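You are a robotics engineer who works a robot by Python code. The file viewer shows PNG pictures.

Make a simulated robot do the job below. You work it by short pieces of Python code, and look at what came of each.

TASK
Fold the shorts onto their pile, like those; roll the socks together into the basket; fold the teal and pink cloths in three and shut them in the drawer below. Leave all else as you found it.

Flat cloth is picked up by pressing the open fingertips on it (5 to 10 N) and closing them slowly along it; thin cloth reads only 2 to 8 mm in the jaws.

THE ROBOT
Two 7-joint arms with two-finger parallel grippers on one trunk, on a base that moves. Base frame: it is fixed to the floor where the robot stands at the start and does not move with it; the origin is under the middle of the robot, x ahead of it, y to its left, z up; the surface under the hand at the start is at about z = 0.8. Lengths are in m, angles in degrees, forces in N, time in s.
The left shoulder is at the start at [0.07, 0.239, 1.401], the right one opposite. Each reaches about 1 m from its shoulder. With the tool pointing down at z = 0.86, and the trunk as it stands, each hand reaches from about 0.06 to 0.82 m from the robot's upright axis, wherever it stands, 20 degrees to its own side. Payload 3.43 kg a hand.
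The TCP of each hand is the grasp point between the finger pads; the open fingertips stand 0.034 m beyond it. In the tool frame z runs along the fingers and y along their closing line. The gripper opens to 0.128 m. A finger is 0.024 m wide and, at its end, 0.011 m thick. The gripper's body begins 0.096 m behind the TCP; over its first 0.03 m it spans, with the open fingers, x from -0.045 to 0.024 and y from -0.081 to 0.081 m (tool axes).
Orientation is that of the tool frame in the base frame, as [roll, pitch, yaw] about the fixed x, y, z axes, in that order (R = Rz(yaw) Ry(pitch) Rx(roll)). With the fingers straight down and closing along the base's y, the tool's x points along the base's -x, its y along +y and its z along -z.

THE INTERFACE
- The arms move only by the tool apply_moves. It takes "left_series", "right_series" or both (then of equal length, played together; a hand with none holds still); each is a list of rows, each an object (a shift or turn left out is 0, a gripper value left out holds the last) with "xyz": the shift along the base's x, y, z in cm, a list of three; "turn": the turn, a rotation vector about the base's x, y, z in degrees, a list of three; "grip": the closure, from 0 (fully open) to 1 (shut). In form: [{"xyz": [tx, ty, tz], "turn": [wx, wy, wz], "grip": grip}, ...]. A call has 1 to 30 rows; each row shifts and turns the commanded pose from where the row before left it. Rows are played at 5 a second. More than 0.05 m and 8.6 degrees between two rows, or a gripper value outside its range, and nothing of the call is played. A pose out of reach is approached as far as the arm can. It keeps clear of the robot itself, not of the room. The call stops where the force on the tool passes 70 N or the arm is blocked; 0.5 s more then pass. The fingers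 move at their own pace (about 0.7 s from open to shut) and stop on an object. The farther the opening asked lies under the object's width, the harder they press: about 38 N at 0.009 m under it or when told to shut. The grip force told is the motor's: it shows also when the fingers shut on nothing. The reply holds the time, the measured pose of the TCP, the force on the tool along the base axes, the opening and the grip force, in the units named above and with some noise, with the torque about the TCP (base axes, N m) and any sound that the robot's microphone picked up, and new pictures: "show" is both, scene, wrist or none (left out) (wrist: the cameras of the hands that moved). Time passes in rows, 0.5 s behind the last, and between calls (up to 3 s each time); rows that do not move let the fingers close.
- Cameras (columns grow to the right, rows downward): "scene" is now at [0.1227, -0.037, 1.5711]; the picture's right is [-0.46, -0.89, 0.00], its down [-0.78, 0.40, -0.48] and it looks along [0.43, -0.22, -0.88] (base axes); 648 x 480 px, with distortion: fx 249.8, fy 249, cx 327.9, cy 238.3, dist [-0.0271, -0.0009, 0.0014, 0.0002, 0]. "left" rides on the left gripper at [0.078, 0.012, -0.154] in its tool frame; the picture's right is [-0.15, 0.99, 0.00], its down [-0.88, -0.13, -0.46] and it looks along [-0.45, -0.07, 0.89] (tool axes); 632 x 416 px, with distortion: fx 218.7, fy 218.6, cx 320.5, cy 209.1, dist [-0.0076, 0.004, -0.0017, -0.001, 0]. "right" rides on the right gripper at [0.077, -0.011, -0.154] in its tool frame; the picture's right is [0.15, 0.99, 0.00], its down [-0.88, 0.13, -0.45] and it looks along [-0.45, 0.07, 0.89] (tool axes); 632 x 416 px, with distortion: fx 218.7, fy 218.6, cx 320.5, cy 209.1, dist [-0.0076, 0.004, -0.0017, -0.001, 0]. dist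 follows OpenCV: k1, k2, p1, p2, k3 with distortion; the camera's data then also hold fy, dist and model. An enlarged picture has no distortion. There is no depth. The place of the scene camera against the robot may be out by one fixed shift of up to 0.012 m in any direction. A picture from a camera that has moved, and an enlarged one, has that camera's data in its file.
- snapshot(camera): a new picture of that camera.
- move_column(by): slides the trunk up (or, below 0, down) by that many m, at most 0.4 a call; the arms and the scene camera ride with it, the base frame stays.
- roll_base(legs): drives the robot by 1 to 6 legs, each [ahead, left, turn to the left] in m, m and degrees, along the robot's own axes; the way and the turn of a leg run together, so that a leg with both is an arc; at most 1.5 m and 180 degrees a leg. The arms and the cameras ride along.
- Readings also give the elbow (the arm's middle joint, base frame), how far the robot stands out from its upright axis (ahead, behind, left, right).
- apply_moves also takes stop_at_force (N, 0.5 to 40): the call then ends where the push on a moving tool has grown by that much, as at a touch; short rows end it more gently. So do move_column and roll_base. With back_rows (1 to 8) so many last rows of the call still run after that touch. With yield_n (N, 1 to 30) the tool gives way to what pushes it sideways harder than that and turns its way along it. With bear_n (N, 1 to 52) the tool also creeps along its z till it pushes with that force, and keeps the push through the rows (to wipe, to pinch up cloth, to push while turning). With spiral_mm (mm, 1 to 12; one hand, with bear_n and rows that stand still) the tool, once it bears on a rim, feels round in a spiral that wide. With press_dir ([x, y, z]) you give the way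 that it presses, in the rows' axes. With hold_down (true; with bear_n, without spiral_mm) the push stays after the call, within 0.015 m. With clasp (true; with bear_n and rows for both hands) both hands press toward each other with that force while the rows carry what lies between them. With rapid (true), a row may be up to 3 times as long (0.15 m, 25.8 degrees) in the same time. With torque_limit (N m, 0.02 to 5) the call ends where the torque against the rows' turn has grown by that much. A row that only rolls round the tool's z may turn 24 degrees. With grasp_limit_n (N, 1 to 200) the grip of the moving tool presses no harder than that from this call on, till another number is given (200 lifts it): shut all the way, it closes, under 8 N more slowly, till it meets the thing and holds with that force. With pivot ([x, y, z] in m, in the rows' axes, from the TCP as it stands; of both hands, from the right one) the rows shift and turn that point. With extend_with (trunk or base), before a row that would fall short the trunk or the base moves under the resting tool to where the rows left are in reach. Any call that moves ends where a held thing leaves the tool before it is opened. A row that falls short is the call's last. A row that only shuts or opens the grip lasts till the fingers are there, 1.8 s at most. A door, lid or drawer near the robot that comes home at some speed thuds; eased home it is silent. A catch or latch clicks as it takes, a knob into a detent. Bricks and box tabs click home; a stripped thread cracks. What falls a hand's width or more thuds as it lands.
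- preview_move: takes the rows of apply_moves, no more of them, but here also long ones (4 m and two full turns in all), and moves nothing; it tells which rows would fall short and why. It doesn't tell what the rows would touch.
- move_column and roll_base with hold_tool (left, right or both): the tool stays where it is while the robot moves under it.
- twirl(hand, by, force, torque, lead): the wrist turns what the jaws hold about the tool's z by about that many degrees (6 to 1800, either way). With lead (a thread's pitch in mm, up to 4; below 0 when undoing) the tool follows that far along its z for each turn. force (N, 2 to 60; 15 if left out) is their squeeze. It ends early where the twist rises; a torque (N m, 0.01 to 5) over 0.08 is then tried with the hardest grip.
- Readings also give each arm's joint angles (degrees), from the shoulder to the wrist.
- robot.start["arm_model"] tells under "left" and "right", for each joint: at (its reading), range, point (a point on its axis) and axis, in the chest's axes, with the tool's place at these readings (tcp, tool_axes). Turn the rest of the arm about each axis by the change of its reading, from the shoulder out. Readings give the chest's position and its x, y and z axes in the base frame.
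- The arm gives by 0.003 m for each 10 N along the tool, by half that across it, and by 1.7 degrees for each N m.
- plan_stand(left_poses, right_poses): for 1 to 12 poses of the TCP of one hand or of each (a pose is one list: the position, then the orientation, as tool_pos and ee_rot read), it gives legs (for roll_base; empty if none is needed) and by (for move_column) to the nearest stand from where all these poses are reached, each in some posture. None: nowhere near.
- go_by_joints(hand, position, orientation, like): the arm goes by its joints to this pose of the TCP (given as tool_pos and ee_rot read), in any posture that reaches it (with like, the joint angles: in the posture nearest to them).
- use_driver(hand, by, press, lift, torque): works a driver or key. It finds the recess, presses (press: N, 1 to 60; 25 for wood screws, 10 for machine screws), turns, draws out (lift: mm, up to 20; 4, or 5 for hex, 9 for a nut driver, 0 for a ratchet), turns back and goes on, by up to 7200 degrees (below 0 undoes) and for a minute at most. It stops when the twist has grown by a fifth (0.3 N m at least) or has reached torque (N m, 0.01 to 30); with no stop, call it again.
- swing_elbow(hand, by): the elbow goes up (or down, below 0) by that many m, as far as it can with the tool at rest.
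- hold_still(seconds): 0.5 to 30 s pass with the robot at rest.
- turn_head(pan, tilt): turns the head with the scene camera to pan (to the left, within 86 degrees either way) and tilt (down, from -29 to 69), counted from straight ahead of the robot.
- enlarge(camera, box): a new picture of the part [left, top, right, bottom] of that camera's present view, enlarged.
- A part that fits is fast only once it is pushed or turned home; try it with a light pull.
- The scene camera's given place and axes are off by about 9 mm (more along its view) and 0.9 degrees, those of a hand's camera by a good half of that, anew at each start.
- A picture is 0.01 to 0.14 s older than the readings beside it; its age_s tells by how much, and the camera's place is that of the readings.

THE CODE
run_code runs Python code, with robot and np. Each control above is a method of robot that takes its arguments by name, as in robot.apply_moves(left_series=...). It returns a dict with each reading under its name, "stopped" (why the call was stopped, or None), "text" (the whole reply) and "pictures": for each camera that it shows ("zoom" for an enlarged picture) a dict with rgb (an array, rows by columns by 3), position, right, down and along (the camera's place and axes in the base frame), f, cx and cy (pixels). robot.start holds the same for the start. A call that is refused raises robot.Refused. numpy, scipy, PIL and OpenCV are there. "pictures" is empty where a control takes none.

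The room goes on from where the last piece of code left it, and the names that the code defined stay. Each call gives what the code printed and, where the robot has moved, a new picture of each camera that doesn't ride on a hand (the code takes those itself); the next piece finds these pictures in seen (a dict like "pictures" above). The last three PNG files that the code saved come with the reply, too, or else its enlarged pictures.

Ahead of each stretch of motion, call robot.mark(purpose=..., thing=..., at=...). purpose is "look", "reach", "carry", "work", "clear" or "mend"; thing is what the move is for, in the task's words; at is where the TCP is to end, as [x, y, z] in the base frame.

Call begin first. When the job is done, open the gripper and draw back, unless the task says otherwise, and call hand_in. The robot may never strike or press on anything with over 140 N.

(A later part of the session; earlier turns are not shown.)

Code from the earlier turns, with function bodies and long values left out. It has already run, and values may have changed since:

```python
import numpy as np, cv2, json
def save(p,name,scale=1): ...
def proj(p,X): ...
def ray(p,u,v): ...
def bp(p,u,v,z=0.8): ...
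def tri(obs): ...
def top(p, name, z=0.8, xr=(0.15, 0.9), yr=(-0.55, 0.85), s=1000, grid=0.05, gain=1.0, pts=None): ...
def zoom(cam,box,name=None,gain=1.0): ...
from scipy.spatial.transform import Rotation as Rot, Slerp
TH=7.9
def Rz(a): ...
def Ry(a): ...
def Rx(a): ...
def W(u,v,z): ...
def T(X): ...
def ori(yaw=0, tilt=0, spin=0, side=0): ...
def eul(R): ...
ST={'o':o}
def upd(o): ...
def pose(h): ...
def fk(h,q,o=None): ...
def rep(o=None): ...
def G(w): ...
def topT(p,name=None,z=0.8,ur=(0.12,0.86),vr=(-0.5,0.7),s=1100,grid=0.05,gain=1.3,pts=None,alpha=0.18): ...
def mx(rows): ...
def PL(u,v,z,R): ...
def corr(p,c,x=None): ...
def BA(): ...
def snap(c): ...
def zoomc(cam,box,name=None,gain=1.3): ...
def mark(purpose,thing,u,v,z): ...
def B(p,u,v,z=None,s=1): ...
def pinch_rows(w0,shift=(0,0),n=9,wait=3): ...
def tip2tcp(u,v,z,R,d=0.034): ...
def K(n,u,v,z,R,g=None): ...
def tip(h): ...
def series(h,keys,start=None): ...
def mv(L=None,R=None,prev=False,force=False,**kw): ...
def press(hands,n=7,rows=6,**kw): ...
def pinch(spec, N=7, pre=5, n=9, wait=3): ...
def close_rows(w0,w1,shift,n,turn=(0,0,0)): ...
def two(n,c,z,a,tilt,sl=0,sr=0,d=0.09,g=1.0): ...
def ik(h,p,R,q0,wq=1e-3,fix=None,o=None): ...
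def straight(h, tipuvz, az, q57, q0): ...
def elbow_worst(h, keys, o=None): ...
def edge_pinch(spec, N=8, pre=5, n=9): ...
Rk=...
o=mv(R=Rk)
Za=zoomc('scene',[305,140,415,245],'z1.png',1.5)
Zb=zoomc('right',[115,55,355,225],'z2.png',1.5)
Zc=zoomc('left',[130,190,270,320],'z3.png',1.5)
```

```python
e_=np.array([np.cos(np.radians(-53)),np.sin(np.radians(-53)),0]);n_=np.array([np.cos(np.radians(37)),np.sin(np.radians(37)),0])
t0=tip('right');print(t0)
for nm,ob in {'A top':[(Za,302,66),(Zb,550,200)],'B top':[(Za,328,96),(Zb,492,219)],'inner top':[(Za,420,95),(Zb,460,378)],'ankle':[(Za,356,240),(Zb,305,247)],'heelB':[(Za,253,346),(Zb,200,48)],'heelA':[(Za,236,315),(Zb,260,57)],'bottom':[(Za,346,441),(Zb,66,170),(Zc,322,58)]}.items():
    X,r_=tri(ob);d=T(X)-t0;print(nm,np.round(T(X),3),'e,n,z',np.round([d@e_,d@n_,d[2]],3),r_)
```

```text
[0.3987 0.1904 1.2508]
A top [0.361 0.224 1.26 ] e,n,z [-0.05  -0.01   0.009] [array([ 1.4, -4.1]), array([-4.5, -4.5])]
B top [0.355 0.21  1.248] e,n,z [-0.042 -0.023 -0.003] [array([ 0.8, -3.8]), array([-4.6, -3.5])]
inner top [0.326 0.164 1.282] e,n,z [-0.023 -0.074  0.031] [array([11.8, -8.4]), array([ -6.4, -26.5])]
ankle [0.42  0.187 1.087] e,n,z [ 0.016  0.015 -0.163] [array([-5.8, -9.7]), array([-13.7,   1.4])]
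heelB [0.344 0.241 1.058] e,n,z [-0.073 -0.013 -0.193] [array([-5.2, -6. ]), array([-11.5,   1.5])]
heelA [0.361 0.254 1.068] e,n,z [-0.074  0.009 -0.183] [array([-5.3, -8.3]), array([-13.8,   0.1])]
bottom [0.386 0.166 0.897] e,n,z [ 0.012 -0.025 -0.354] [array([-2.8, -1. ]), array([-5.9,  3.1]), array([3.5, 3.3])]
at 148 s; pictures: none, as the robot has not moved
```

```python
def hand_pts(p,R):
    L=[(0,0,0.034),(0,0.04,0.034),(0,-0.04,0.034),(-0.045,0.085,-0.1),(-0.045,-0.085,-0.1),(0.024,0.085,-0.1),(0.024,-0.085,-0.1),(0.1,0,-0.154)]
    return T(p+np.array(L)@R.T)
def sim(h,qa,qb,n=10):
    for s in np.linspace(0,1,n+1):
        P,R=fk(h,np.array(qa)*(1-s)+np.array(qb)*s);H=hand_pts(P[7],R)
        print('%.1f'%s,'tip',np.round(H[0],3),'zmin %.3f umax %.3f'%(H[:,2].min(),H[:,0].max()),'elb',np.round(T(P[3]),2),'wr',np.round(T(P[5]),2))
HT=np.array([0.40,0.19,1.17])
wt=HT+0.04*e_-0.003*n_-np.array([0,0,0.028])
qF,e,A,c=straight('left',wt,-53,(-160,-168),[30,34,-57,102]);print(np.round(qF,1),np.round(A,2),c)
qP,e,A,c=straight('left',wt-0.15*e_,-60,(-160,-168),[30,50,-57,120]);print(np.round(qP,1),np.round(A,2),c)
qn=ST['o']['left_joint angles']
sim('left',qn,qP);print();sim('left',qP,qF,4)
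```

```text
[  29.4   31.3  -55.2  102.4 -160.     0.  -168. ] [[ 0.17  0.04 -0.98]
 [ 0.78  0.6   0.16]
 [ 0.6  -0.8   0.07]] 4.1278592516557506e-21
[  41.9   58.5  -73.4  119.1 -160.     0.  -168. ] [[ 0.28  0.34 -0.9 ]
 [ 0.82  0.39  0.41]
 [ 0.49 -0.85 -0.17]] 5.3912727866083943e-20
0.0 tip [0.268 0.304 0.94 ] zmin 0.935 umax 0.294 elb [0.04 0.6  1.11] wr [0.18 0.3  1.19]
0.1 tip [0.357 0.331 0.987] zmin 0.985 umax 0.358 elb [0.04 0.62 1.12] wr [0.18 0.32 1.19]
0.2 tip [0.423 0.352 1.062] zmin 1.043 umax 0.431 elb [0.04 0.64 1.14] wr [0.18 0.34 1.19]
0.3 tip [0.455 0.358 1.15 ] zmin 1.080 umax 0.460 elb [0.04 0.66 1.15] wr [0.19 0.36 1.18]
0.4 tip [0.454 0.345 1.232] zmin 1.116 umax 0.462 elb [0.04 0.68 1.17] wr [0.19 0.38 1.18]
0.5 tip [0.427 0.316 1.29 ] zmin 1.158 umax 0.447 elb [0.04 0.7  1.18] wr [0.19 0.4  1.18]
0.6 tip [0.386 0.279 1.313] zmin 1.191 umax 0.405 elb [0.04 0.72 1.2 ] wr [0.2  0.42 1.18]
0.7 tip [0.346 0.246 1.299] zmin 1.155 umax 0.349 elb [0.03 0.73 1.21] wr [0.2  0.44 1.18]
0.8 tip [0.319 0.231 1.255] zmin 1.135 umax 0.338 elb [0.03 0.75 1.23] wr [0.2  0.46 1.18]
0.9 tip [0.314 0.24  1.196] zmin 1.096 umax 0.348 elb [0.02 0.76 1.25] wr [0.2  0.48 1.19]
1.0 tip [0.331 0.276 1.142] zmin 1.085 umax 0.364 elb [0.01 0.78 1.27] wr [0.2  0.51 1.19]

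0.0 tip [0.331 0.276 1.142] zmin 1.085 umax 0.364 elb [0.01 0.78 1.27] wr [0.2  0.51 1.19]
0.2 tip [0.356 0.242 1.143] zmin 1.071 umax 0.389 elb [0.03 0.75 1.23] wr [0.22 0.47 1.17]
0.5 tip [0.379 0.21  1.144] zmin 1.058 umax 0.412 elb [0.04 0.71 1.19] wr [0.24 0.44 1.16]
0.8 tip [0.401 0.181 1.144] zmin 1.044 umax 0.433 elb [0.04 0.67 1.16] wr [0.25 0.4  1.14]
1.0 tip [0.422 0.156 1.142] zmin 1.031 umax 0.453 elb [0.04 0.63 1.12] wr [0.26 0.37 1.12]
at 148 s; pictures: none, as the robot has not moved
```

```python
qP,e,A,c=straight('left',wt-0.25*e_+0.02*n_,-52,(-160,-168),[30,60,-70,125]);print(np.round(qP,1),np.round(A,2),c)
sim('left',qn,qP);print();sim('left',qP,qF,6)
for s in np.linspace(0,1,7):
    P,R=fk('left',qP*(1-s)+qF*s);d=T(P[7]+0.034*R[:,2])-HT;print(np.round([d@e_,d@n_,d[2]],3))
```

```text
[  14.4   68.6  -48.   126.6 -160.     0.  -168. ] [[ 0.18  0.37 -0.91]
 [ 0.78  0.52  0.36]
 [ 0.6  -0.77 -0.19]] 5.147088931850411e-20
0.0 tip [0.268 0.304 0.94 ] zmin 0.935 umax 0.294 elb [0.04 0.6  1.11] wr [0.18 0.3  1.19]
0.1 tip [0.348 0.347 0.978] zmin 0.977 umax 0.350 elb [0.03 0.63 1.12] wr [0.17 0.33 1.18]
0.2 tip [0.405 0.389 1.044] zmin 1.026 umax 0.412 elb [0.01 0.66 1.13] wr [0.17 0.36 1.18]
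0.3 tip [0.433 0.416 1.126] zmin 1.064 umax 0.438 elb [-0.    0.68  1.14] wr [0.17 0.39 1.17]
0.4 tip [0.432 0.421 1.205] zmin 1.097 umax 0.437 elb [-0.02  0.71  1.15] wr [0.16 0.42 1.17]
0.5 tip [0.406 0.404 1.266] zmin 1.136 umax 0.421 elb [-0.03  0.73  1.17] wr [0.16 0.45 1.17]
0.6 tip [0.368 0.373 1.294] zmin 1.179 umax 0.382 elb [-0.05  0.75  1.19] wr [0.15 0.48 1.17]
0.7 tip [0.328 0.341 1.286] zmin 1.143 umax 0.330 elb [-0.06  0.77  1.21] wr [0.15 0.5  1.17]
0.8 tip [0.298 0.323 1.248] zmin 1.128 umax 0.314 elb [-0.07  0.79  1.23] wr [0.14 0.53 1.18]
0.9 tip [0.283 0.331 1.193] zmin 1.097 umax 0.314 elb [-0.09  0.8   1.25] wr [0.13 0.55 1.19]
1.0 tip [0.287 0.368 1.142] zmin 1.087 umax 0.318 elb [-0.1   0.82  1.28] wr [0.12 0.58 1.19]

0.0 tip [0.287 0.368 1.142] zmin 1.087 umax 0.318 elb [-0.1   0.82  1.28] wr [0.12 0.58 1.19]
0.2 tip [0.315 0.345 1.135] zmin 1.068 umax 0.345 elb [-0.08  0.8   1.24] wr [0.15 0.55 1.17]
0.3 tip [0.34  0.317 1.131] zmin 1.053 umax 0.371 elb [-0.06  0.77  1.21] wr [0.17 0.53 1.16]
0.5 tip [0.365 0.284 1.128] zmin 1.041 umax 0.395 elb [-0.03  0.74  1.18] wr [0.2  0.49 1.14]
0.7 tip [0.387 0.246 1.129] zmin 1.033 umax 0.417 elb [-0.01  0.71  1.16] wr [0.22 0.46 1.13]
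0.8 tip [0.406 0.203 1.134] zmin 1.030 umax 0.437 elb [0.01 0.67 1.14] wr [0.24 0.42 1.12]
1.0 tip [0.422 0.156 1.142] zmin 1.031 umax 0.453 elb [0.04 0.63 1.12] wr [0.26 0.37 1.12]
[-0.21   0.017 -0.028]
[-0.176  0.025 -0.035]
[-0.138  0.029 -0.039]
[-0.097  0.029 -0.042]
[-0.053  0.023 -0.041]
[-0.007  0.013 -0.036]
[ 0.04  -0.003 -0.028]
at 148 s; pictures: none, as the robot has not moved
```

```python
def gj(h,q):
    P,R=fk(h,q)
    o=upd(robot.go_by_joints(hand=h,position=[float(a) for a in P[7]],orientation=eul(R),like=[float(a) for a in q]));rep(o);return o
qP,e,A,c=straight('left',wt-0.24*e_+0.0*n_,-52,(-160,-168),[30,60,-70,125]);print(np.round(qP,1))
mark('reach','both socks, just under the toes, to roll them',*(wt-0.034*e_))
o=mv(R=[K(5,*HT,ori(37,55,spin=-90),1.0)],L=[K(5,0.31,0.35,0.965,ori(0,32,spin=25),G(0.08))])
o=gj('left',qP)
print(tip('left'),tip('right'))
save(snap('left'),'l.png',1.5)
```

```text
[   8.1   64.2  -42.6  127.4 -160.     0.  -168. ]
left uvz [0.2928 0.3487 0.9941] rot [-165.3, 28.7, -143.2] F [-2.9, 1.2, -1.8] w 0.0798 gf 0.0 q [27.5, 34.4, -57.4, 124.8, 13.5, -92.6, 88.5] elb [0.022 0.647 1.126] wr [0.165 0.349 1.196]
right uvz [0.3766 0.1735 1.1893] rot [125.2, 0.0, 134.8] F [1.0, 1.8, -1.4] w 0.0048 gf 34.9 q [40.7, 25.7, -49.1, 125.7, 27.0, -76.3, 121.2] elb [ 0.111 -0.214  1.159] wr [0.219 0.059 1.327]
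t 150.1 base [-0.2577, 0.151, 7.7] chest z 1.4456 ["left joints allow a turn about the tool's z of: [330.0, -140.0]", "right joints allow a turn about the tool's z of: [90.0, -360.0]", 'stops so far: 1']
left uvz [0.2563 0.3741 1.1456] rot [114.9, 71.3, 69.6] F [-6.2, 2.8, -1.0] w 0.0798 gf 0.1 q [7.4, 64.2, -42.0, 127.8, -165.0, 0.1, -163.0] elb [-0.114  0.805  1.243] wr [0.109 0.559 1.178]
right uvz [0.3772 0.1737 1.1893] rot [125.3, 0.1, 134.8] F [1.0, 1.4, -1.9] w 0.0048 gf 34.7 q [40.7, 25.7, -49.0, 125.5, 27.2, -76.2, 121.1] elb [ 0.111 -0.214  1.16 ] wr [0.22  0.059 1.327]
t 157.4 base [-0.2577, 0.151, 7.7] chest z 1.4455 ['stops so far: 1']
[0.277  0.3476 1.141 ] [0.3994 0.1903 1.1697]
at 157 s; pictures: scene, l.png
```

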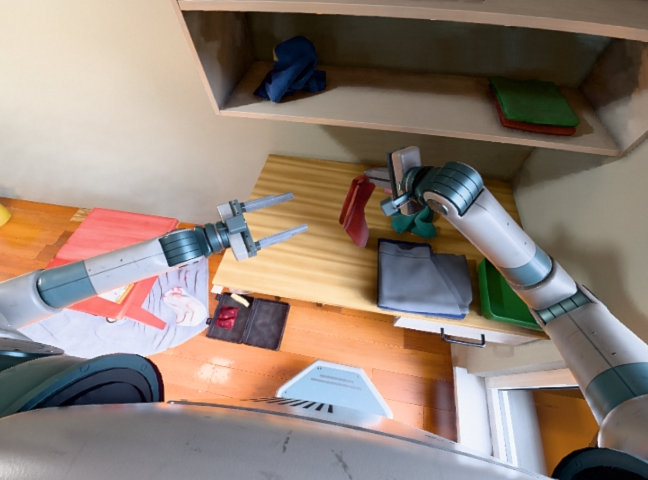

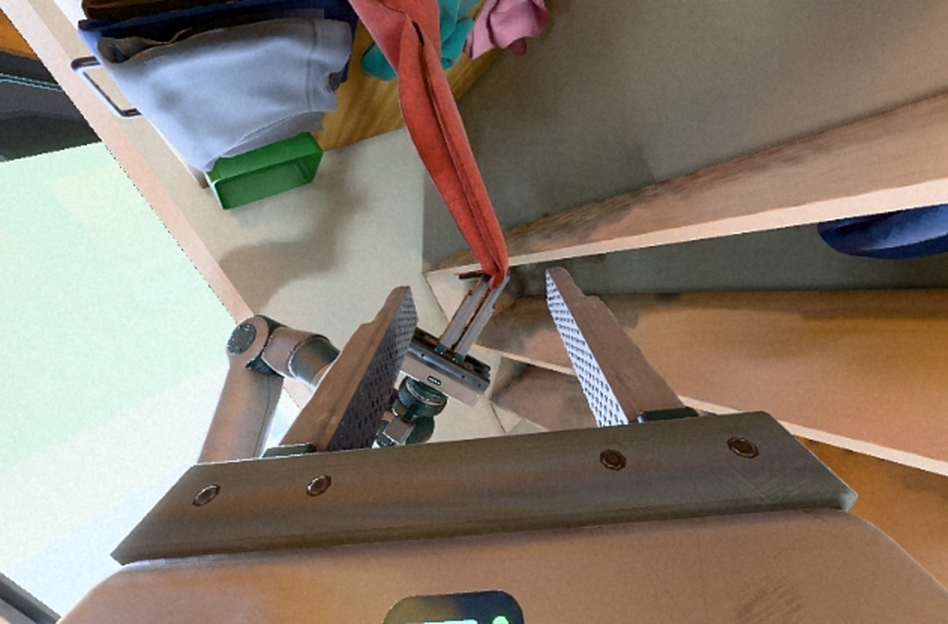

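```python
Zl=zoomc('left',[250,100,400,230],None,1.3);Zs=zoomc('scene',[320,155,420,245],None)
def draw(p,pts,gain=1.3):
    im=np.ascontiguousarray((255*(p['rgb']/255.)**(1/gain)).astype(np.uint8))
    for i,q in enumerate(pts):
        uv=proj(p,W(*q));cv2.circle(im,(int(uv[0]),int(uv[1])),3,(0,255,255),-1);cv2.putText(im,str(i),(int(uv[0])+4,int(uv[1])),0,0.45,(0,255,255),1)
    return im
pts=[HT+a*e_+b*n_+np.array([0,0,c]) for a,b,c in [(0,0,0),(-0.05,0,-0.028),(0,0,-0.028),(0.04,0,-0.028),(-0.05,0.02,-0.028),(-0.05,-0.02,-0.028)]]
save(draw(Zl,pts),'z1.png');save(draw(Zs,pts),'z2.png')
```

```text
at 157 s; pictures: z1.png, z2.png
```

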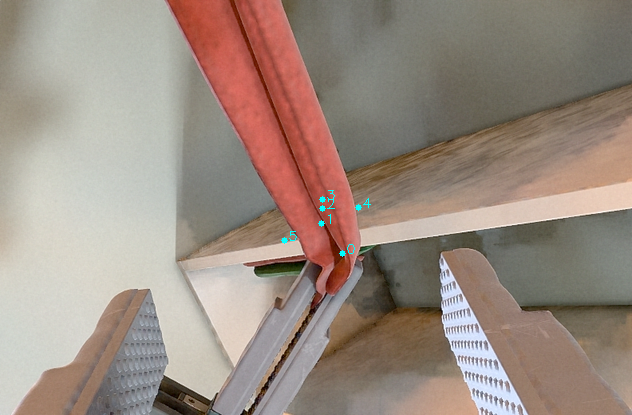

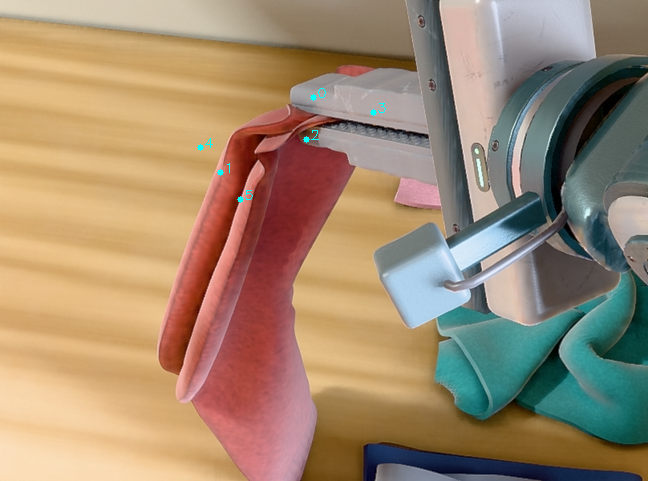

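```python
wt=HT+0.042*e_+0.001*n_-np.array([0,0,0.030])
qF,e,A,c=straight('left',wt,-53,(-162,-166),[30,34,-57,102])
o=gj('left',qF);print(tip('left'),wt)
zoomc('scene',[300,150,420,260],'z1.png')
if not o['stopped'] and np.linalg.norm(tip('left')-wt)<0.008:
    o=upd(robot.apply_moves(left_series=[{'grip':0.6},{'grip':0.8},{'grip':1.0},{'grip':1.0},{'grip':1.0}]));rep(o)
zoomc('scene',[300,150,420,260],'z2.png');save(snap('left'),'l.png',1.5)
```

```text
left uvz [0.4053 0.1839 1.1376] rot [71.5, 79.3, 26.7] F [-6.1, 3.2, -1.3] w 0.0798 gf 0.1 q [29.9, 31.7, -55.6, 102.6, -164.8, 0.5, -163.5] elb [0.041 0.63  1.126] wr [0.261 0.373 1.125]
right uvz [0.3768 0.1725 1.1891] rot [124.9, 0.1, 134.9] F [0.6, 1.4, -2.0] w 0.0048 gf 35.3 q [40.5, 25.9, -49.0, 125.8, 26.9, -75.9, 121.0] elb [ 0.11  -0.216  1.159] wr [0.219 0.057 1.326]
t 160.3 base [-0.2576, 0.151, 7.7] chest z 1.4455 ['stops so far: 1']
[0.4258 0.1568 1.1396] [0.42607487 0.15705912 1.14      ]
left uvz [0.4061 0.1842 1.1377] rot [71.6, 79.4, 26.8] F [-5.3, 4.0, -0.3] w 0.0042 gf 37.8 q [30.1, 31.8, -55.7, 102.5, -164.6, 0.5, -163.3] elb [0.042 0.631 1.127] wr [0.262 0.374 1.126]
right uvz [0.3766 0.1725 1.189 ] rot [125.0, 0.1, 134.9] F [-0.1, 0.5, -3.4] w 0.0048 gf 35.2 q [40.5, 25.9, -49.0, 125.8, 26.9, -76.0, 121.0] elb [ 0.11  -0.216  1.159] wr [0.219 0.057 1.326]
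t 166.4 base [-0.2577, 0.151, 7.7] chest z 1.4455 ["left joints allow a turn about the tool's z of: [0.0, -360.0]", 'stops so far: 1']
at 166 s; pictures: scene, z1.png, z2.png, l.png
```

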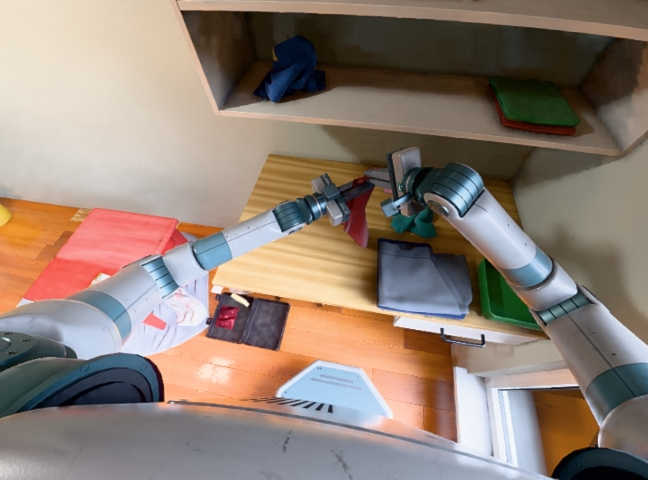

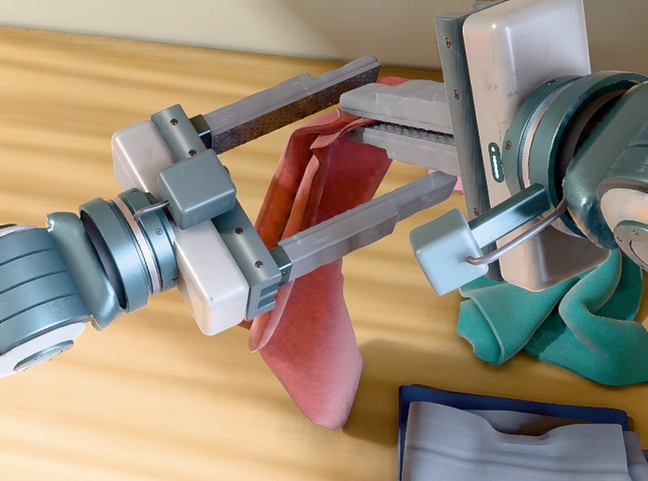

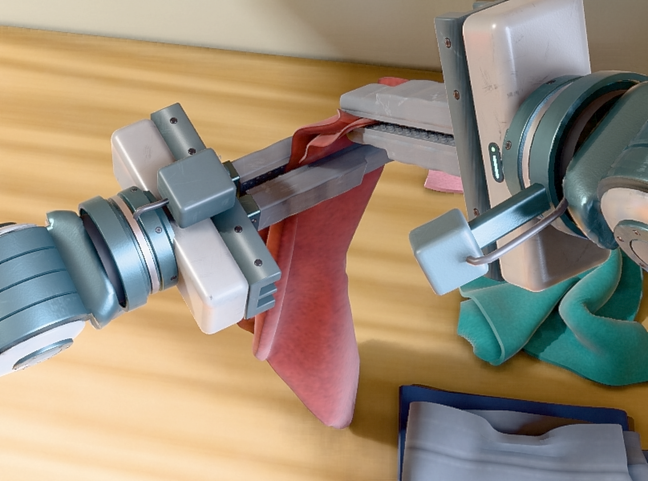

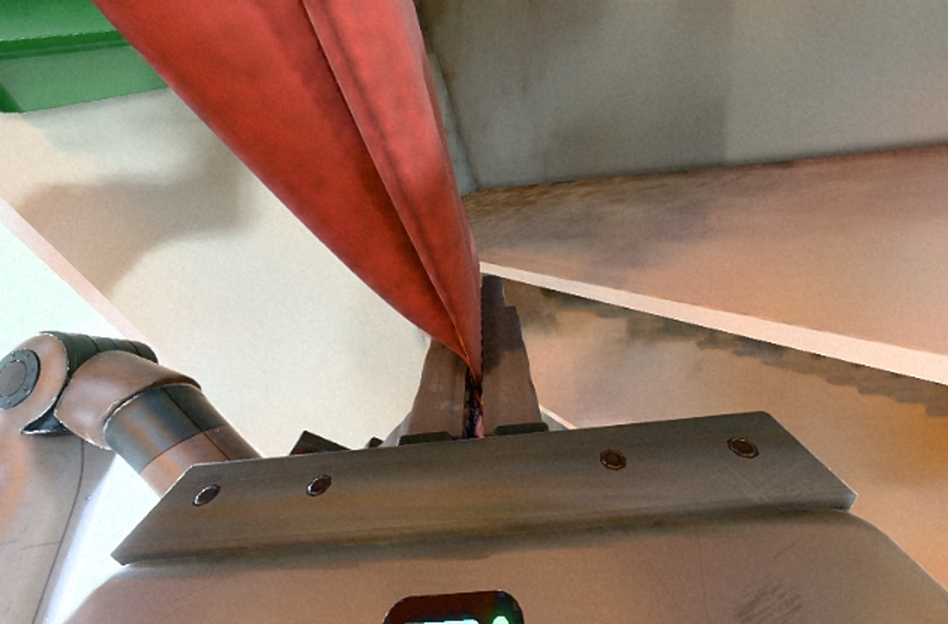

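```python
mark('clear','the socks',0.32,0.02,1.10)
p1=HT-0.012*n_+np.array([0,0,0.016]);p2=HT-0.06*n_+0.02*e_+np.array([0,0,0.04])
Rk=[K(2,*p1,ori(37,55,spin=-90),G(0.02)),K(3,*p2,ori(35,55,spin=-85),G(0.03)),K(7,0.36,0.02,1.09,ori(20,48,spin=-50),G(0.06))]
print(elbow_worst('right',Rk))
o=mv(R=Rk)
zoomc('scene',[300,150,420,260],'z1.png')
mark('work','roll the socks up together',0.41,0.19,1.1)
def rollrows(h,deg,step=22,shift=(0,0,0)):
    p,R=pose(h);n=int(np.ceil(abs(deg)/step));return [{'xyz':[float(a) for a in W(*shift)*100/n],'turn':[float(a) for a in R[:,2]*deg/n]} for i in range(n)]
print(robot.preview_move(left_series=rollrows('left',-650,22))['text'])
```

```text
[(0.4, [0.18, -0.29, 1.35], [0.21, 0.05, 1.34]), (0.36, [0.16, -0.33, 1.37], [0.18, 0.01, 1.37]), (0.38, [0.09, -0.37, 1.32], [0.17, -0.05, 1.27])]
left uvz [0.4061 0.1834 1.1374] rot [71.7, 79.4, 26.9] F [-6.5, 3.0, -1.6] w 0.0042 gf 38.0 q [30.0, 31.7, -55.7, 102.2, -164.7, 0.2, -163.4] elb [0.041 0.629 1.128] wr [0.262 0.373 1.125]
right uvz [0.3368 0.0115 1.1125] rot [139.5, 28.4, 147.4] F [0.9, 0.8, -0.8] w 0.0596 gf 0.1 q [35.2, 47.5, -55.5, 132.8, 20.9, -72.4, 100.7] elb [ 0.03  -0.349  1.205] wr [ 0.169 -0.048  1.272]
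t 169.3 base [-0.2577, 0.151, 7.7] chest z 1.4468 ["right joints allow a turn about the tool's z of: [140.0, -340.0]", 'stops so far: 1']
left hand would fall short: row 20, 21, 22, 23, 24, 25, 26, 27, 28 (row 20: the arm would meet the robot's body; short by 0.0 m and 4.0 degrees; another posture of the arm reaches the last pose; with extend_with the robot looks for a place from which the rows are in reach)
at 169 s; pictures: scene, z1.png
```

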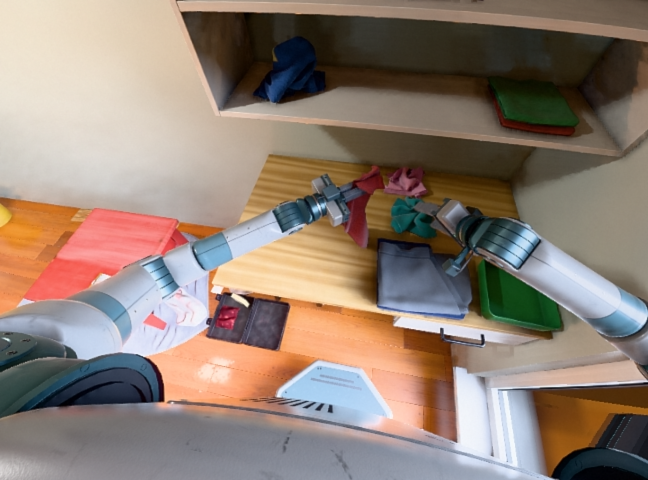

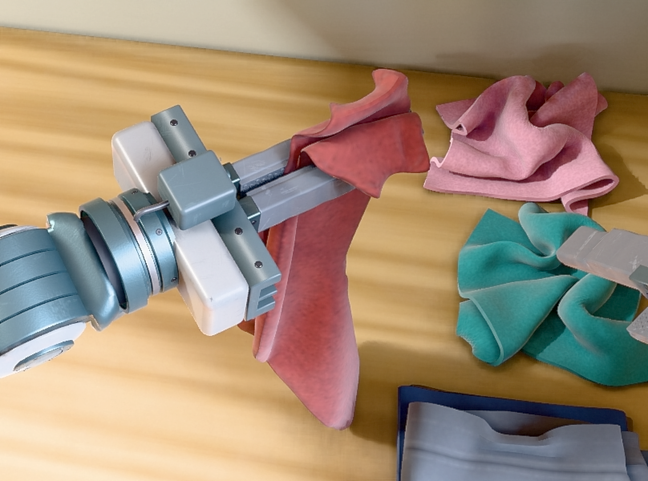

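```python
q1,e,A,c=straight('left',np.array([0.42,0.17,1.10]),-53,(-162,10),[30,34,-57,102])
o=gj('left',q1)
zoomc('scene',[300,160,420,270],'z1.png')
Zr=snap('right')
q2,e,A,c=straight('left',np.array([0.42,0.19,1.06]),-52,(-162,166),[30,34,-57,102])
o=gj('left',q2)
zoomc('scene',[290,160,420,280],'z2.png')
save(np.hstack([Zr['rgb'],snap('right')['rgb']]),'r.png',1.2)
```

```text
left uvz [0.3996 0.1972 1.0999] rot [-93.7, -75.4, -131.6] F [-5.5, 2.9, -1.7] w 0.0042 gf 38.0 q [30.6, 34.2, -59.6, 101.0, -76.3, -0.9, -75.2] elb [0.039 0.645 1.136] wr [0.255 0.387 1.105]
right uvz [0.3366 0.0116 1.1129] rot [139.5, 28.5, 147.3] F [0.3, 0.9, -1.3] w 0.0596 gf 0.0 q [35.2, 47.5, -55.5, 132.8, 20.9, -72.6, 100.8] elb [ 0.029 -0.349  1.205] wr [ 0.169 -0.048  1.272]
t 173.9 base [-0.2577, 0.151, 7.7] chest z 1.4464 ['stops so far: 1']
left uvz [0.3989 0.2159 1.0623] rot [97.7, 50.6, 51.7] F [-6.0, 2.6, -0.9] w 0.0042 gf 38.1 q [29.5, 35.4, -60.2, 98.7, -0.4, 0.0, 3.9] elb [0.03  0.653 1.136] wr [0.252 0.403 1.084]
right uvz [0.3366 0.0117 1.113 ] rot [139.5, 28.5, 147.3] F [0.2, 0.8, -1.3] w 0.0596 gf 0.1 q [35.2, 47.5, -55.5, 132.8, 20.9, -72.6, 100.8] elb [ 0.029 -0.349  1.205] wr [ 0.169 -0.048  1.272]
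t 180.0 base [-0.2577, 0.151, 7.7] chest z 1.4464 ['stops so far: 1']
at 180 s; pictures: scene, z1.png, z2.png, r.png
```

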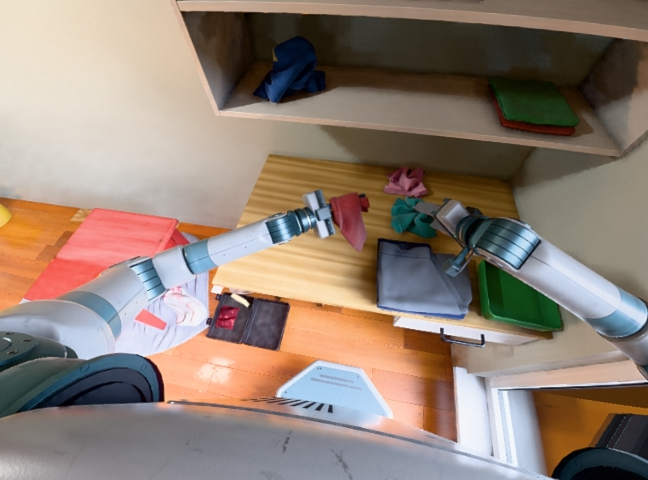

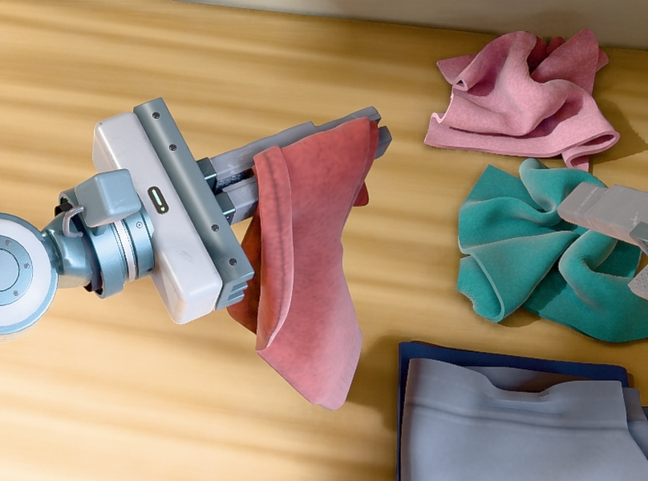

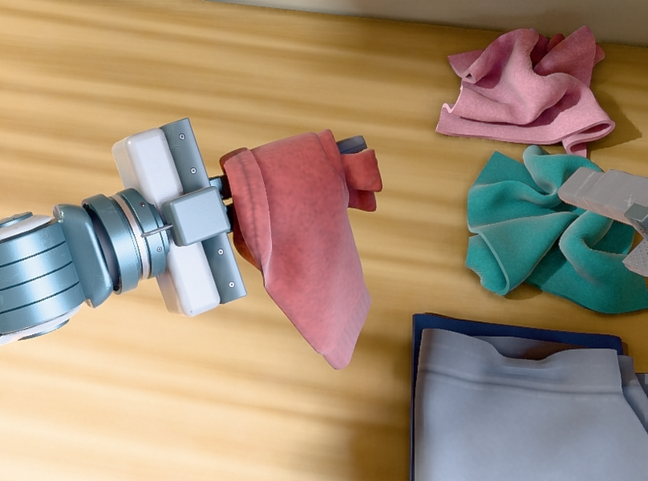

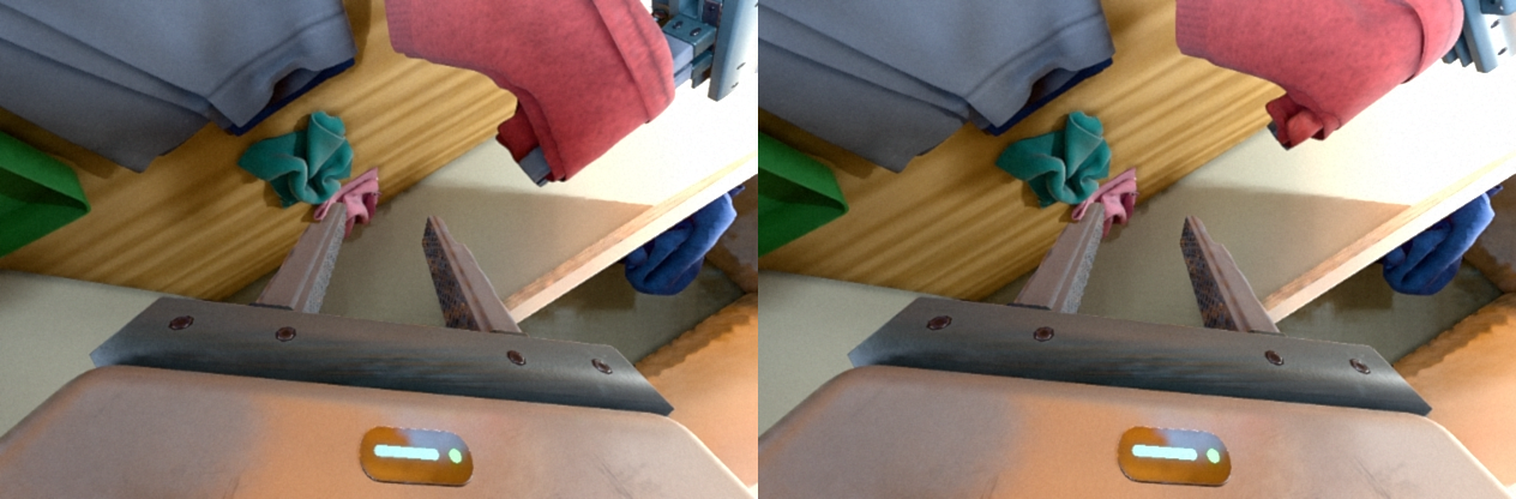

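```python
q3,e,A,c=straight('left',np.array([0.42,0.21,1.02]),-51,(82,86),[30,34,-57,102])
o=gj('left',q3)
zoomc('scene',[280,170,410,290],'z1.png')
q4,e,A,c=straight('left',np.array([0.42,0.24,0.97]),-48,(161,165),[30,34,-57,102]);print(np.round(q4))
o=gj('left',q4)
zoomc('scene',[280,180,400,290],'z2.png')
save(np.hstack([snap('left')['rgb'],snap('right')['rgb']]),'r.png',1.2)
```

```text
Traceback (most recent call last):
  File "code60", line 3, in <module>
    o=gj('left',q3)
  File "code55", line 4, in gj
    o=upd(robot.go_by_joints(hand=h,position=[float(a) for a in P[7]],orientation=eul(R),like=[float(a) for a in q]));rep(o);return o
          ~~~~~~~~~~~~~~~~~~^^^^^^^^^^^^^^^^^^^^^^^^^^^^^^^^^^^^^^^^^^^^^^^^^^^^^^^^^^^^^^^^^^^^^^^^^^^^^^^^^^^^^^^^
Refused: it found no way there; nothing moved
at 183 s; pictures: scene
```

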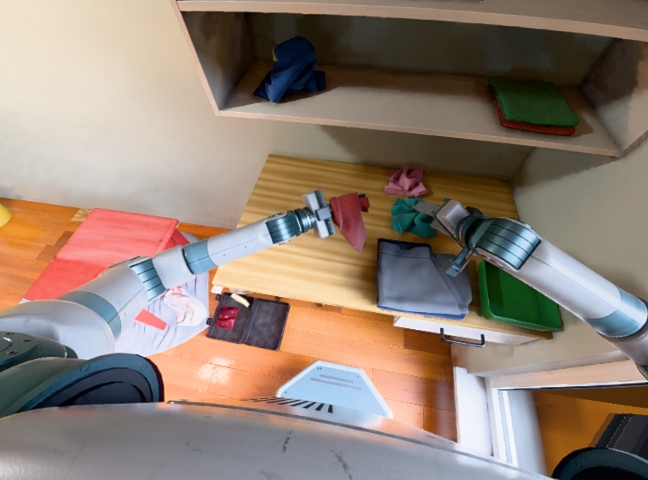

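```python
for deg in (-100,-160,-240,-320):
    print(deg,robot.preview_move(left_series=rollrows('left',deg,20))['text'])
print(np.round(q3,1))
P,R=fk('left',q3);print(T(P[7]),eul(R))
```

```text
-100 every row is in reach
-160 every row is in reach
-240 every row is in reach
-320 every row is in reach
[ 29.6  36.4 -62.3  95.6  82.    0.   86. ]
[0.39887162 0.23609138 1.02536439] [-101.0050481964893, -34.250588501179266, -126.85401015365186]
at 183 s; pictures: scene
```

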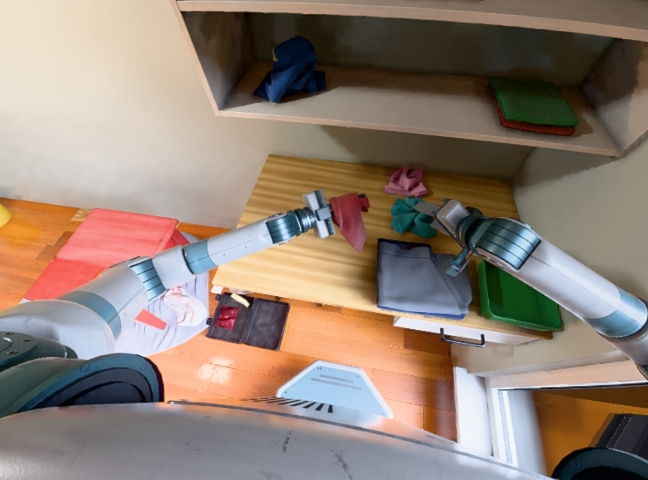

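```python
o=upd(robot.apply_moves(left_series=rollrows('left',-160,16)));rep(o)
zoomc('scene',[290,160,420,280],'z1.png')
print(robot.preview_move(left_series=rollrows('left',-165,16))['text'])
```

```text
left uvz [0.3993 0.2172 1.0622] rot [-95.8, -30.8, -131.6] F [-6.2, 3.0, -1.2] w 0.0045 gf 37.5 q [31.9, 36.5, -63.9, 98.5, 80.6, 2.3, 84.8] elb [0.04  0.659 1.147] wr [0.254 0.405 1.084]
right uvz [0.3367 0.0118 1.1129] rot [139.5, 28.5, 147.3] F [0.1, 1.1, -1.1] w 0.0596 gf 0.0 q [35.2, 47.5, -55.5, 132.8, 20.9, -72.6, 100.8] elb [ 0.029 -0.349  1.205] wr [ 0.169 -0.048  1.272]
t 186.5 base [-0.2577, 0.151, 7.7] chest z 1.4464 ["left joints allow a turn about the tool's z of: [360.0, -170.0]", 'stops so far: 1']
every row is in reach
at 187 s; pictures: scene, z1.png
```

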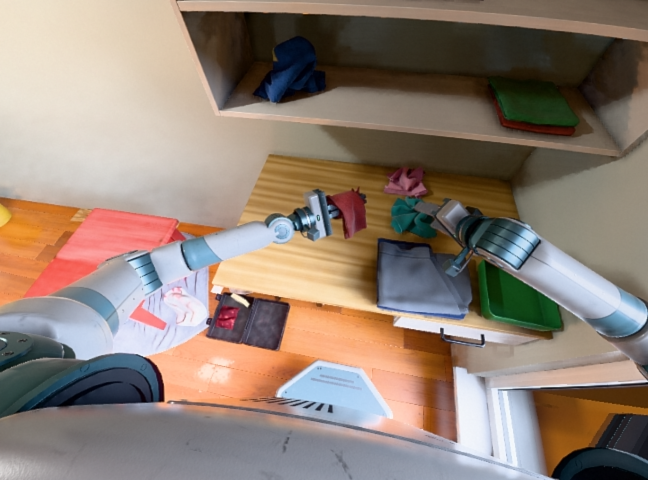

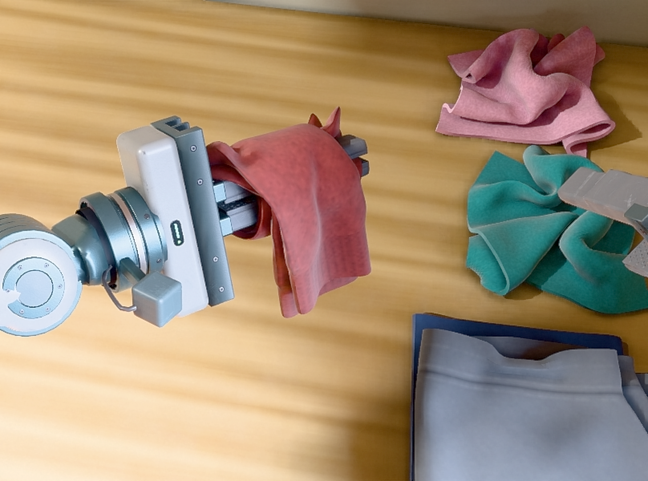

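```python
o=upd(robot.apply_moves(left_series=rollrows('left',-162,16)));rep(o)
Zs=zoomc('scene',[300,165,400,255],'z1.png')
save(np.hstack([snap('left')['rgb'],snap('right')['rgb']]),'r.png',1.2)
Zr=zoomc('right',[400,0,632,160],'z2.png')
```

```text
left uvz [0.3987 0.2162 1.0633] rot [95.2, 13.0, 46.3] F [-6.5, 2.6, -1.0] w 0.0042 gf 38.4 q [30.2, 35.8, -60.9, 98.7, 160.9, -0.4, 165.5] elb [0.033 0.655 1.139] wr [0.254 0.405 1.085]
right uvz [0.3367 0.0118 1.1129] rot [139.5, 28.5, 147.3] F [0.5, 1.0, -1.4] w 0.0596 gf 0.0 q [35.3, 47.5, -55.4, 132.9, 21.0, -72.7, 100.8] elb [ 0.03  -0.349  1.205] wr [ 0.169 -0.048  1.272]
t 193.3 base [-0.2577, 0.151, 7.7] chest z 1.4457 ["left joints allow a turn about the tool's z of: [360.0, -10.0]", 'stops so far: 1']
at 194 s; pictures: scene, z1.png, r.png, z2.png
```

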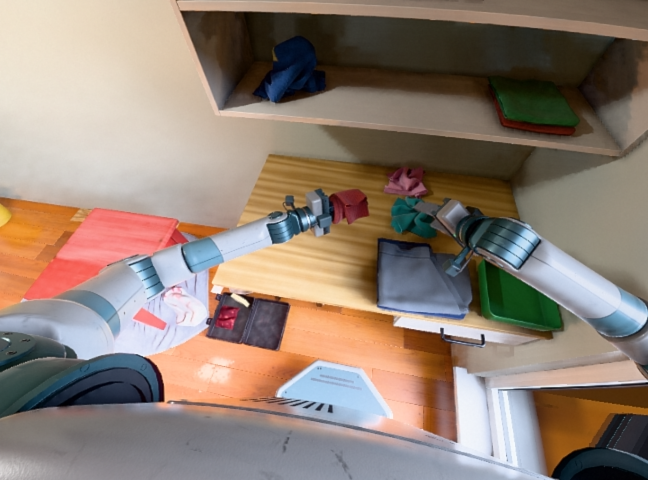

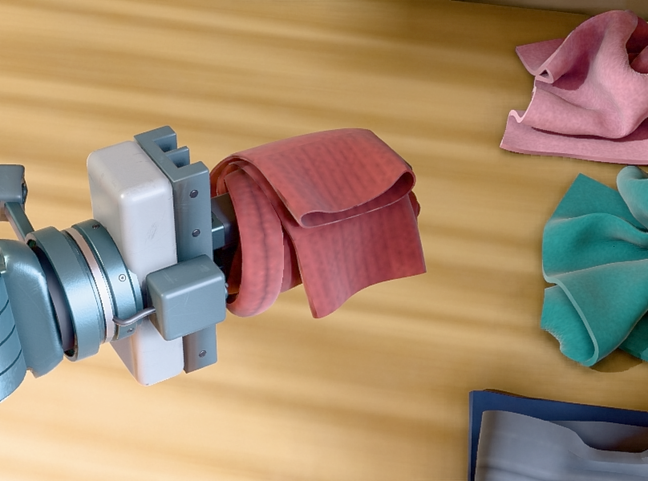

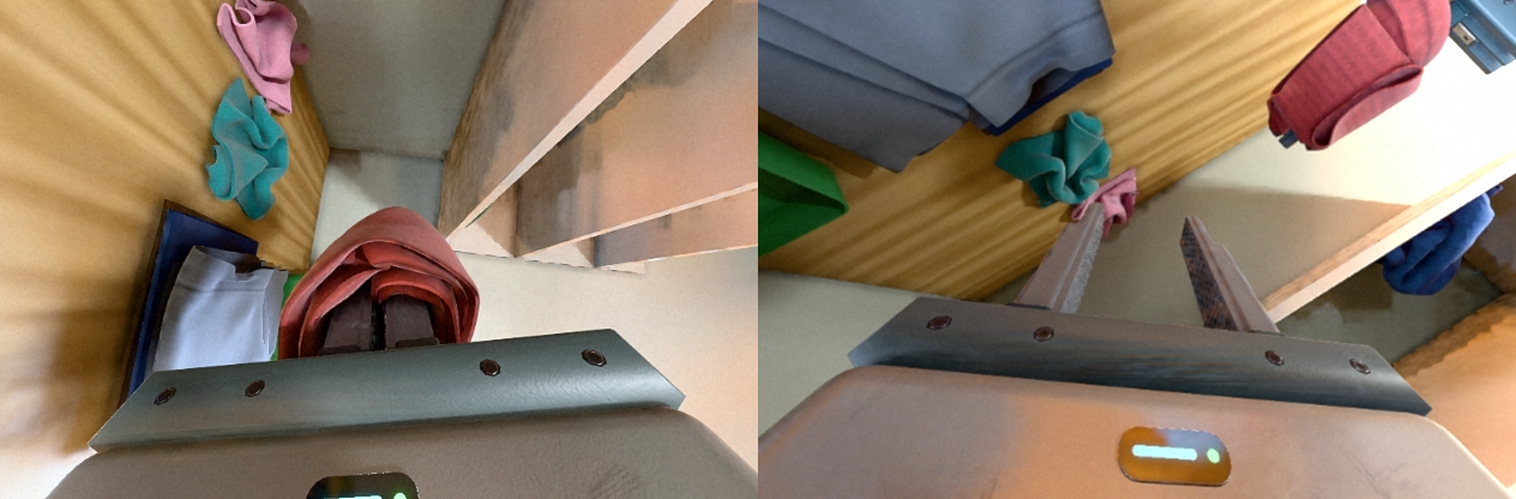

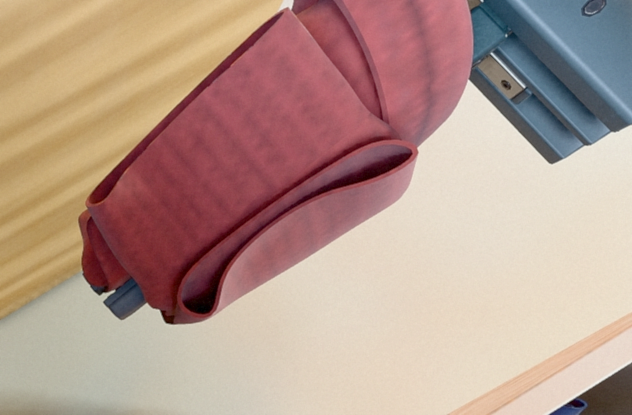

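```python
def aim(az,pitch,roll=0):
    # tool z to azimuth az, pitched down; roll 0 = camera on top, + = clockwise from behind
    return Rz(TH+az)@Ry(pitch)@Rx(roll)@np.array([[0,0,1.],[0,-1,0],[1,0,0]])
p,R=pose('left')
for r_ in (-110,-103,-95): print(r_,np.degrees(Rot.from_matrix(aim(-52,5,r_)@R.T).magnitude()))
n2=np.array([np.cos(np.radians(45)),np.sin(np.radians(45)),0]);e2=np.array([np.cos(np.radians(-45)),np.sin(np.radians(-45)),0])
PD=np.array([0.43,0.25,0.828])
Lk=[K(7,0.44,0.24,0.97,aim(-49,11,-50),1.0),K(7,*(PD+0.04*n2+[0,0,0.045]),aim(-45,17,0))]
mark('work','set the rolled socks down to draw the fingers out',*(PD-0.034*e2))
if mv(L=Lk,prev=True):
    o=mv(L=Lk)
    Zs=zoomc('scene',[270,185,390,285],'z1.png')
    save(np.hstack([snap('left')['rgb'],snap('right')['rgb']]),'r.png',1.2)
```

```text
-110 7.058280556745924
-103 0.7728436495287918
-95 8.021328531291928
14 {'left_series': (1.69, 7.57)} every row is in reach
left uvz [0.4356 0.3014 0.8821] rot [179.0, -73.2, -36.1] F [-6.0, 2.8, -1.1] w 0.0042 gf 38.4 q [17.2, 23.4, -37.3, 71.6, 114.5, -19.5, 89.9] elb [-0.021  0.579  1.07 ] wr [0.273 0.462 0.952]
right uvz [0.3367 0.0118 1.1129] rot [139.5, 28.5, 147.3] F [0.4, 0.9, -0.7] w 0.0596 gf 0.0 q [35.3, 47.5, -55.4, 132.8, 21.0, -72.7, 100.8] elb [ 0.03  -0.349  1.205] wr [ 0.169 -0.048  1.272]
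t 197.2 base [-0.2577, 0.151, 7.7] chest z 1.4457 ["left joints allow a turn about the tool's z of: [270.0, -110.0]", 'stops so far: 1']
at 198 s; pictures: scene, z1.png, r.png
```

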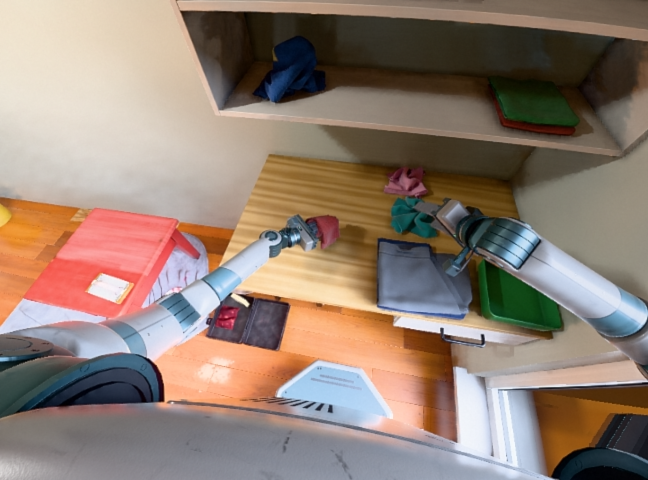

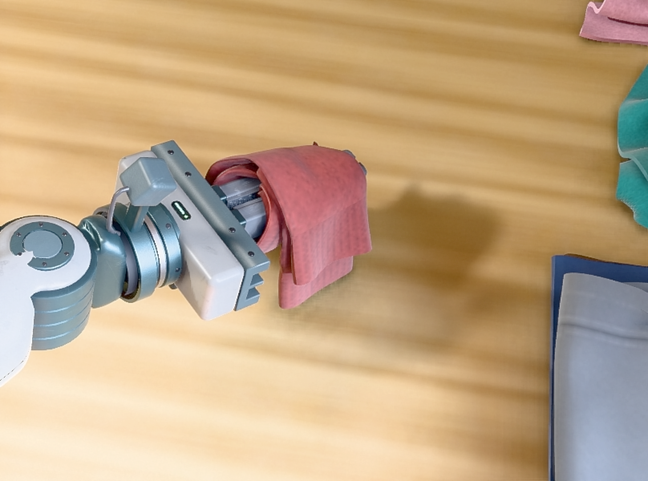

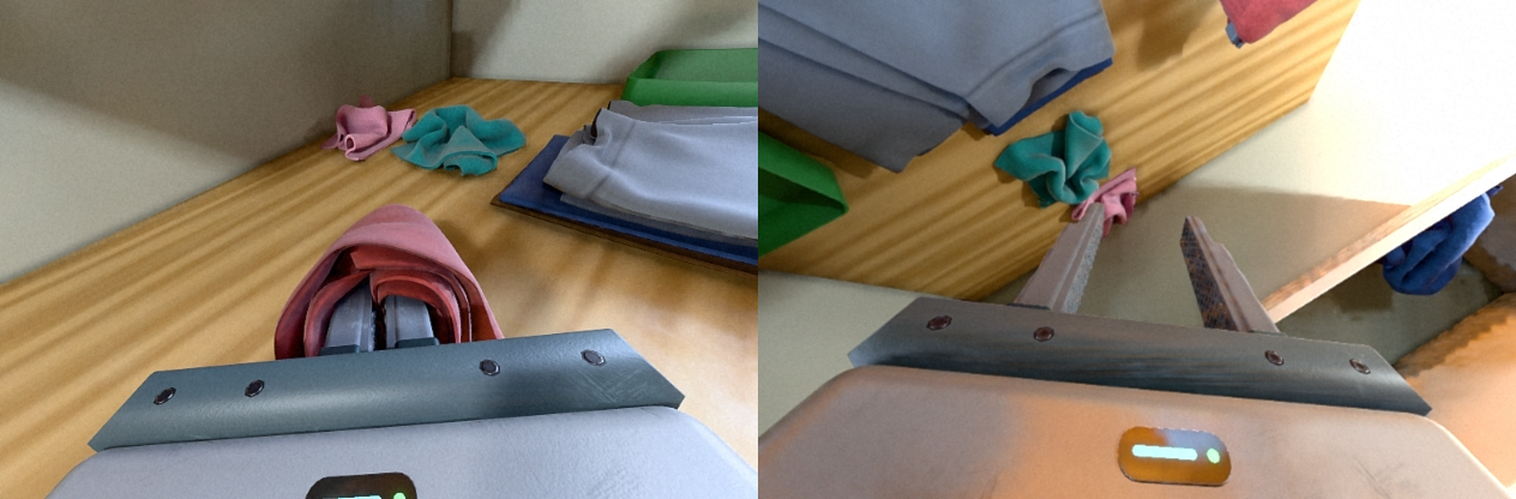

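```python
Rs=aim(-45,17,0)
o=mv(L=[K(3,*(PD+0.015*n2+[0,0,0.028]),Rs,1.0),K(5,*(PD-0.02*n2+[0,0,-0.001]),Rs)])
zoomc('scene',[275,190,375,275],'z1.png')
PD2=PD-0.02*n2+[0,0,-0.001]
ax=T(Rs[:,2])
mark('clear','the rolled socks',*(PD2-0.18*ax))
o=mv(L=[K(3,*PD2,Rs,G(0.012)),K(5,*(PD2-0.035*e2+[0,0,0.002]),Rs)])
zoomc('scene',[275,190,375,275],'z2.png')
save(snap('left'),'l.png',1.5)
```

```text
left uvz [0.3926 0.2587 0.8378] rot [179.4, -72.8, -36.4] F [-5.2, 3.0, -0.9] w 0.0042 gf 37.9 q [11.6, 17.4, -34.2, 69.9, 113.9, -19.0, 82.1] elb [-0.054  0.538  1.046] wr [0.231 0.418 0.909]
right uvz [0.3367 0.0114 1.1129] rot [139.4, 28.4, 147.3] F [0.4, 0.9, -0.8] w 0.0596 gf 0.1 q [35.3, 47.5, -55.4, 132.8, 21.0, -72.6, 100.8] elb [ 0.03  -0.349  1.204] wr [ 0.169 -0.049  1.272]
t 200.3 base [-0.2577, 0.151, 7.7] chest z 1.4457 ["left joints allow a turn about the tool's z of: [260.0, -120.0]", 'stops so far: 1']
left uvz [0.3686 0.2842 0.8392] rot [-179.2, -73.0, -37.7] F [-5.9, 2.8, -1.3] w 0.0123 gf 0.0 q [7.8, 20.2, -32.3, 74.1, 114.4, -19.7, 81.4] elb [-0.082  0.559  1.045] wr [0.206 0.444 0.909]
right uvz [0.3366 0.0115 1.1129] rot [139.5, 28.5, 147.3] F [0.6, 1.0, -0.9] w 0.0596 gf 0.2 q [35.3, 47.5, -55.4, 132.8, 21.0, -72.6, 100.7] elb [ 0.029 -0.349  1.205] wr [ 0.169 -0.049  1.272]
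t 202.4 base [-0.2577, 0.151, 7.7] chest z 1.4457 ["left joints allow a turn about the tool's z of: [260.0, -120.0]", 'stops so far: 1']
at 203 s; pictures: scene, z1.png, z2.png, l.png
```

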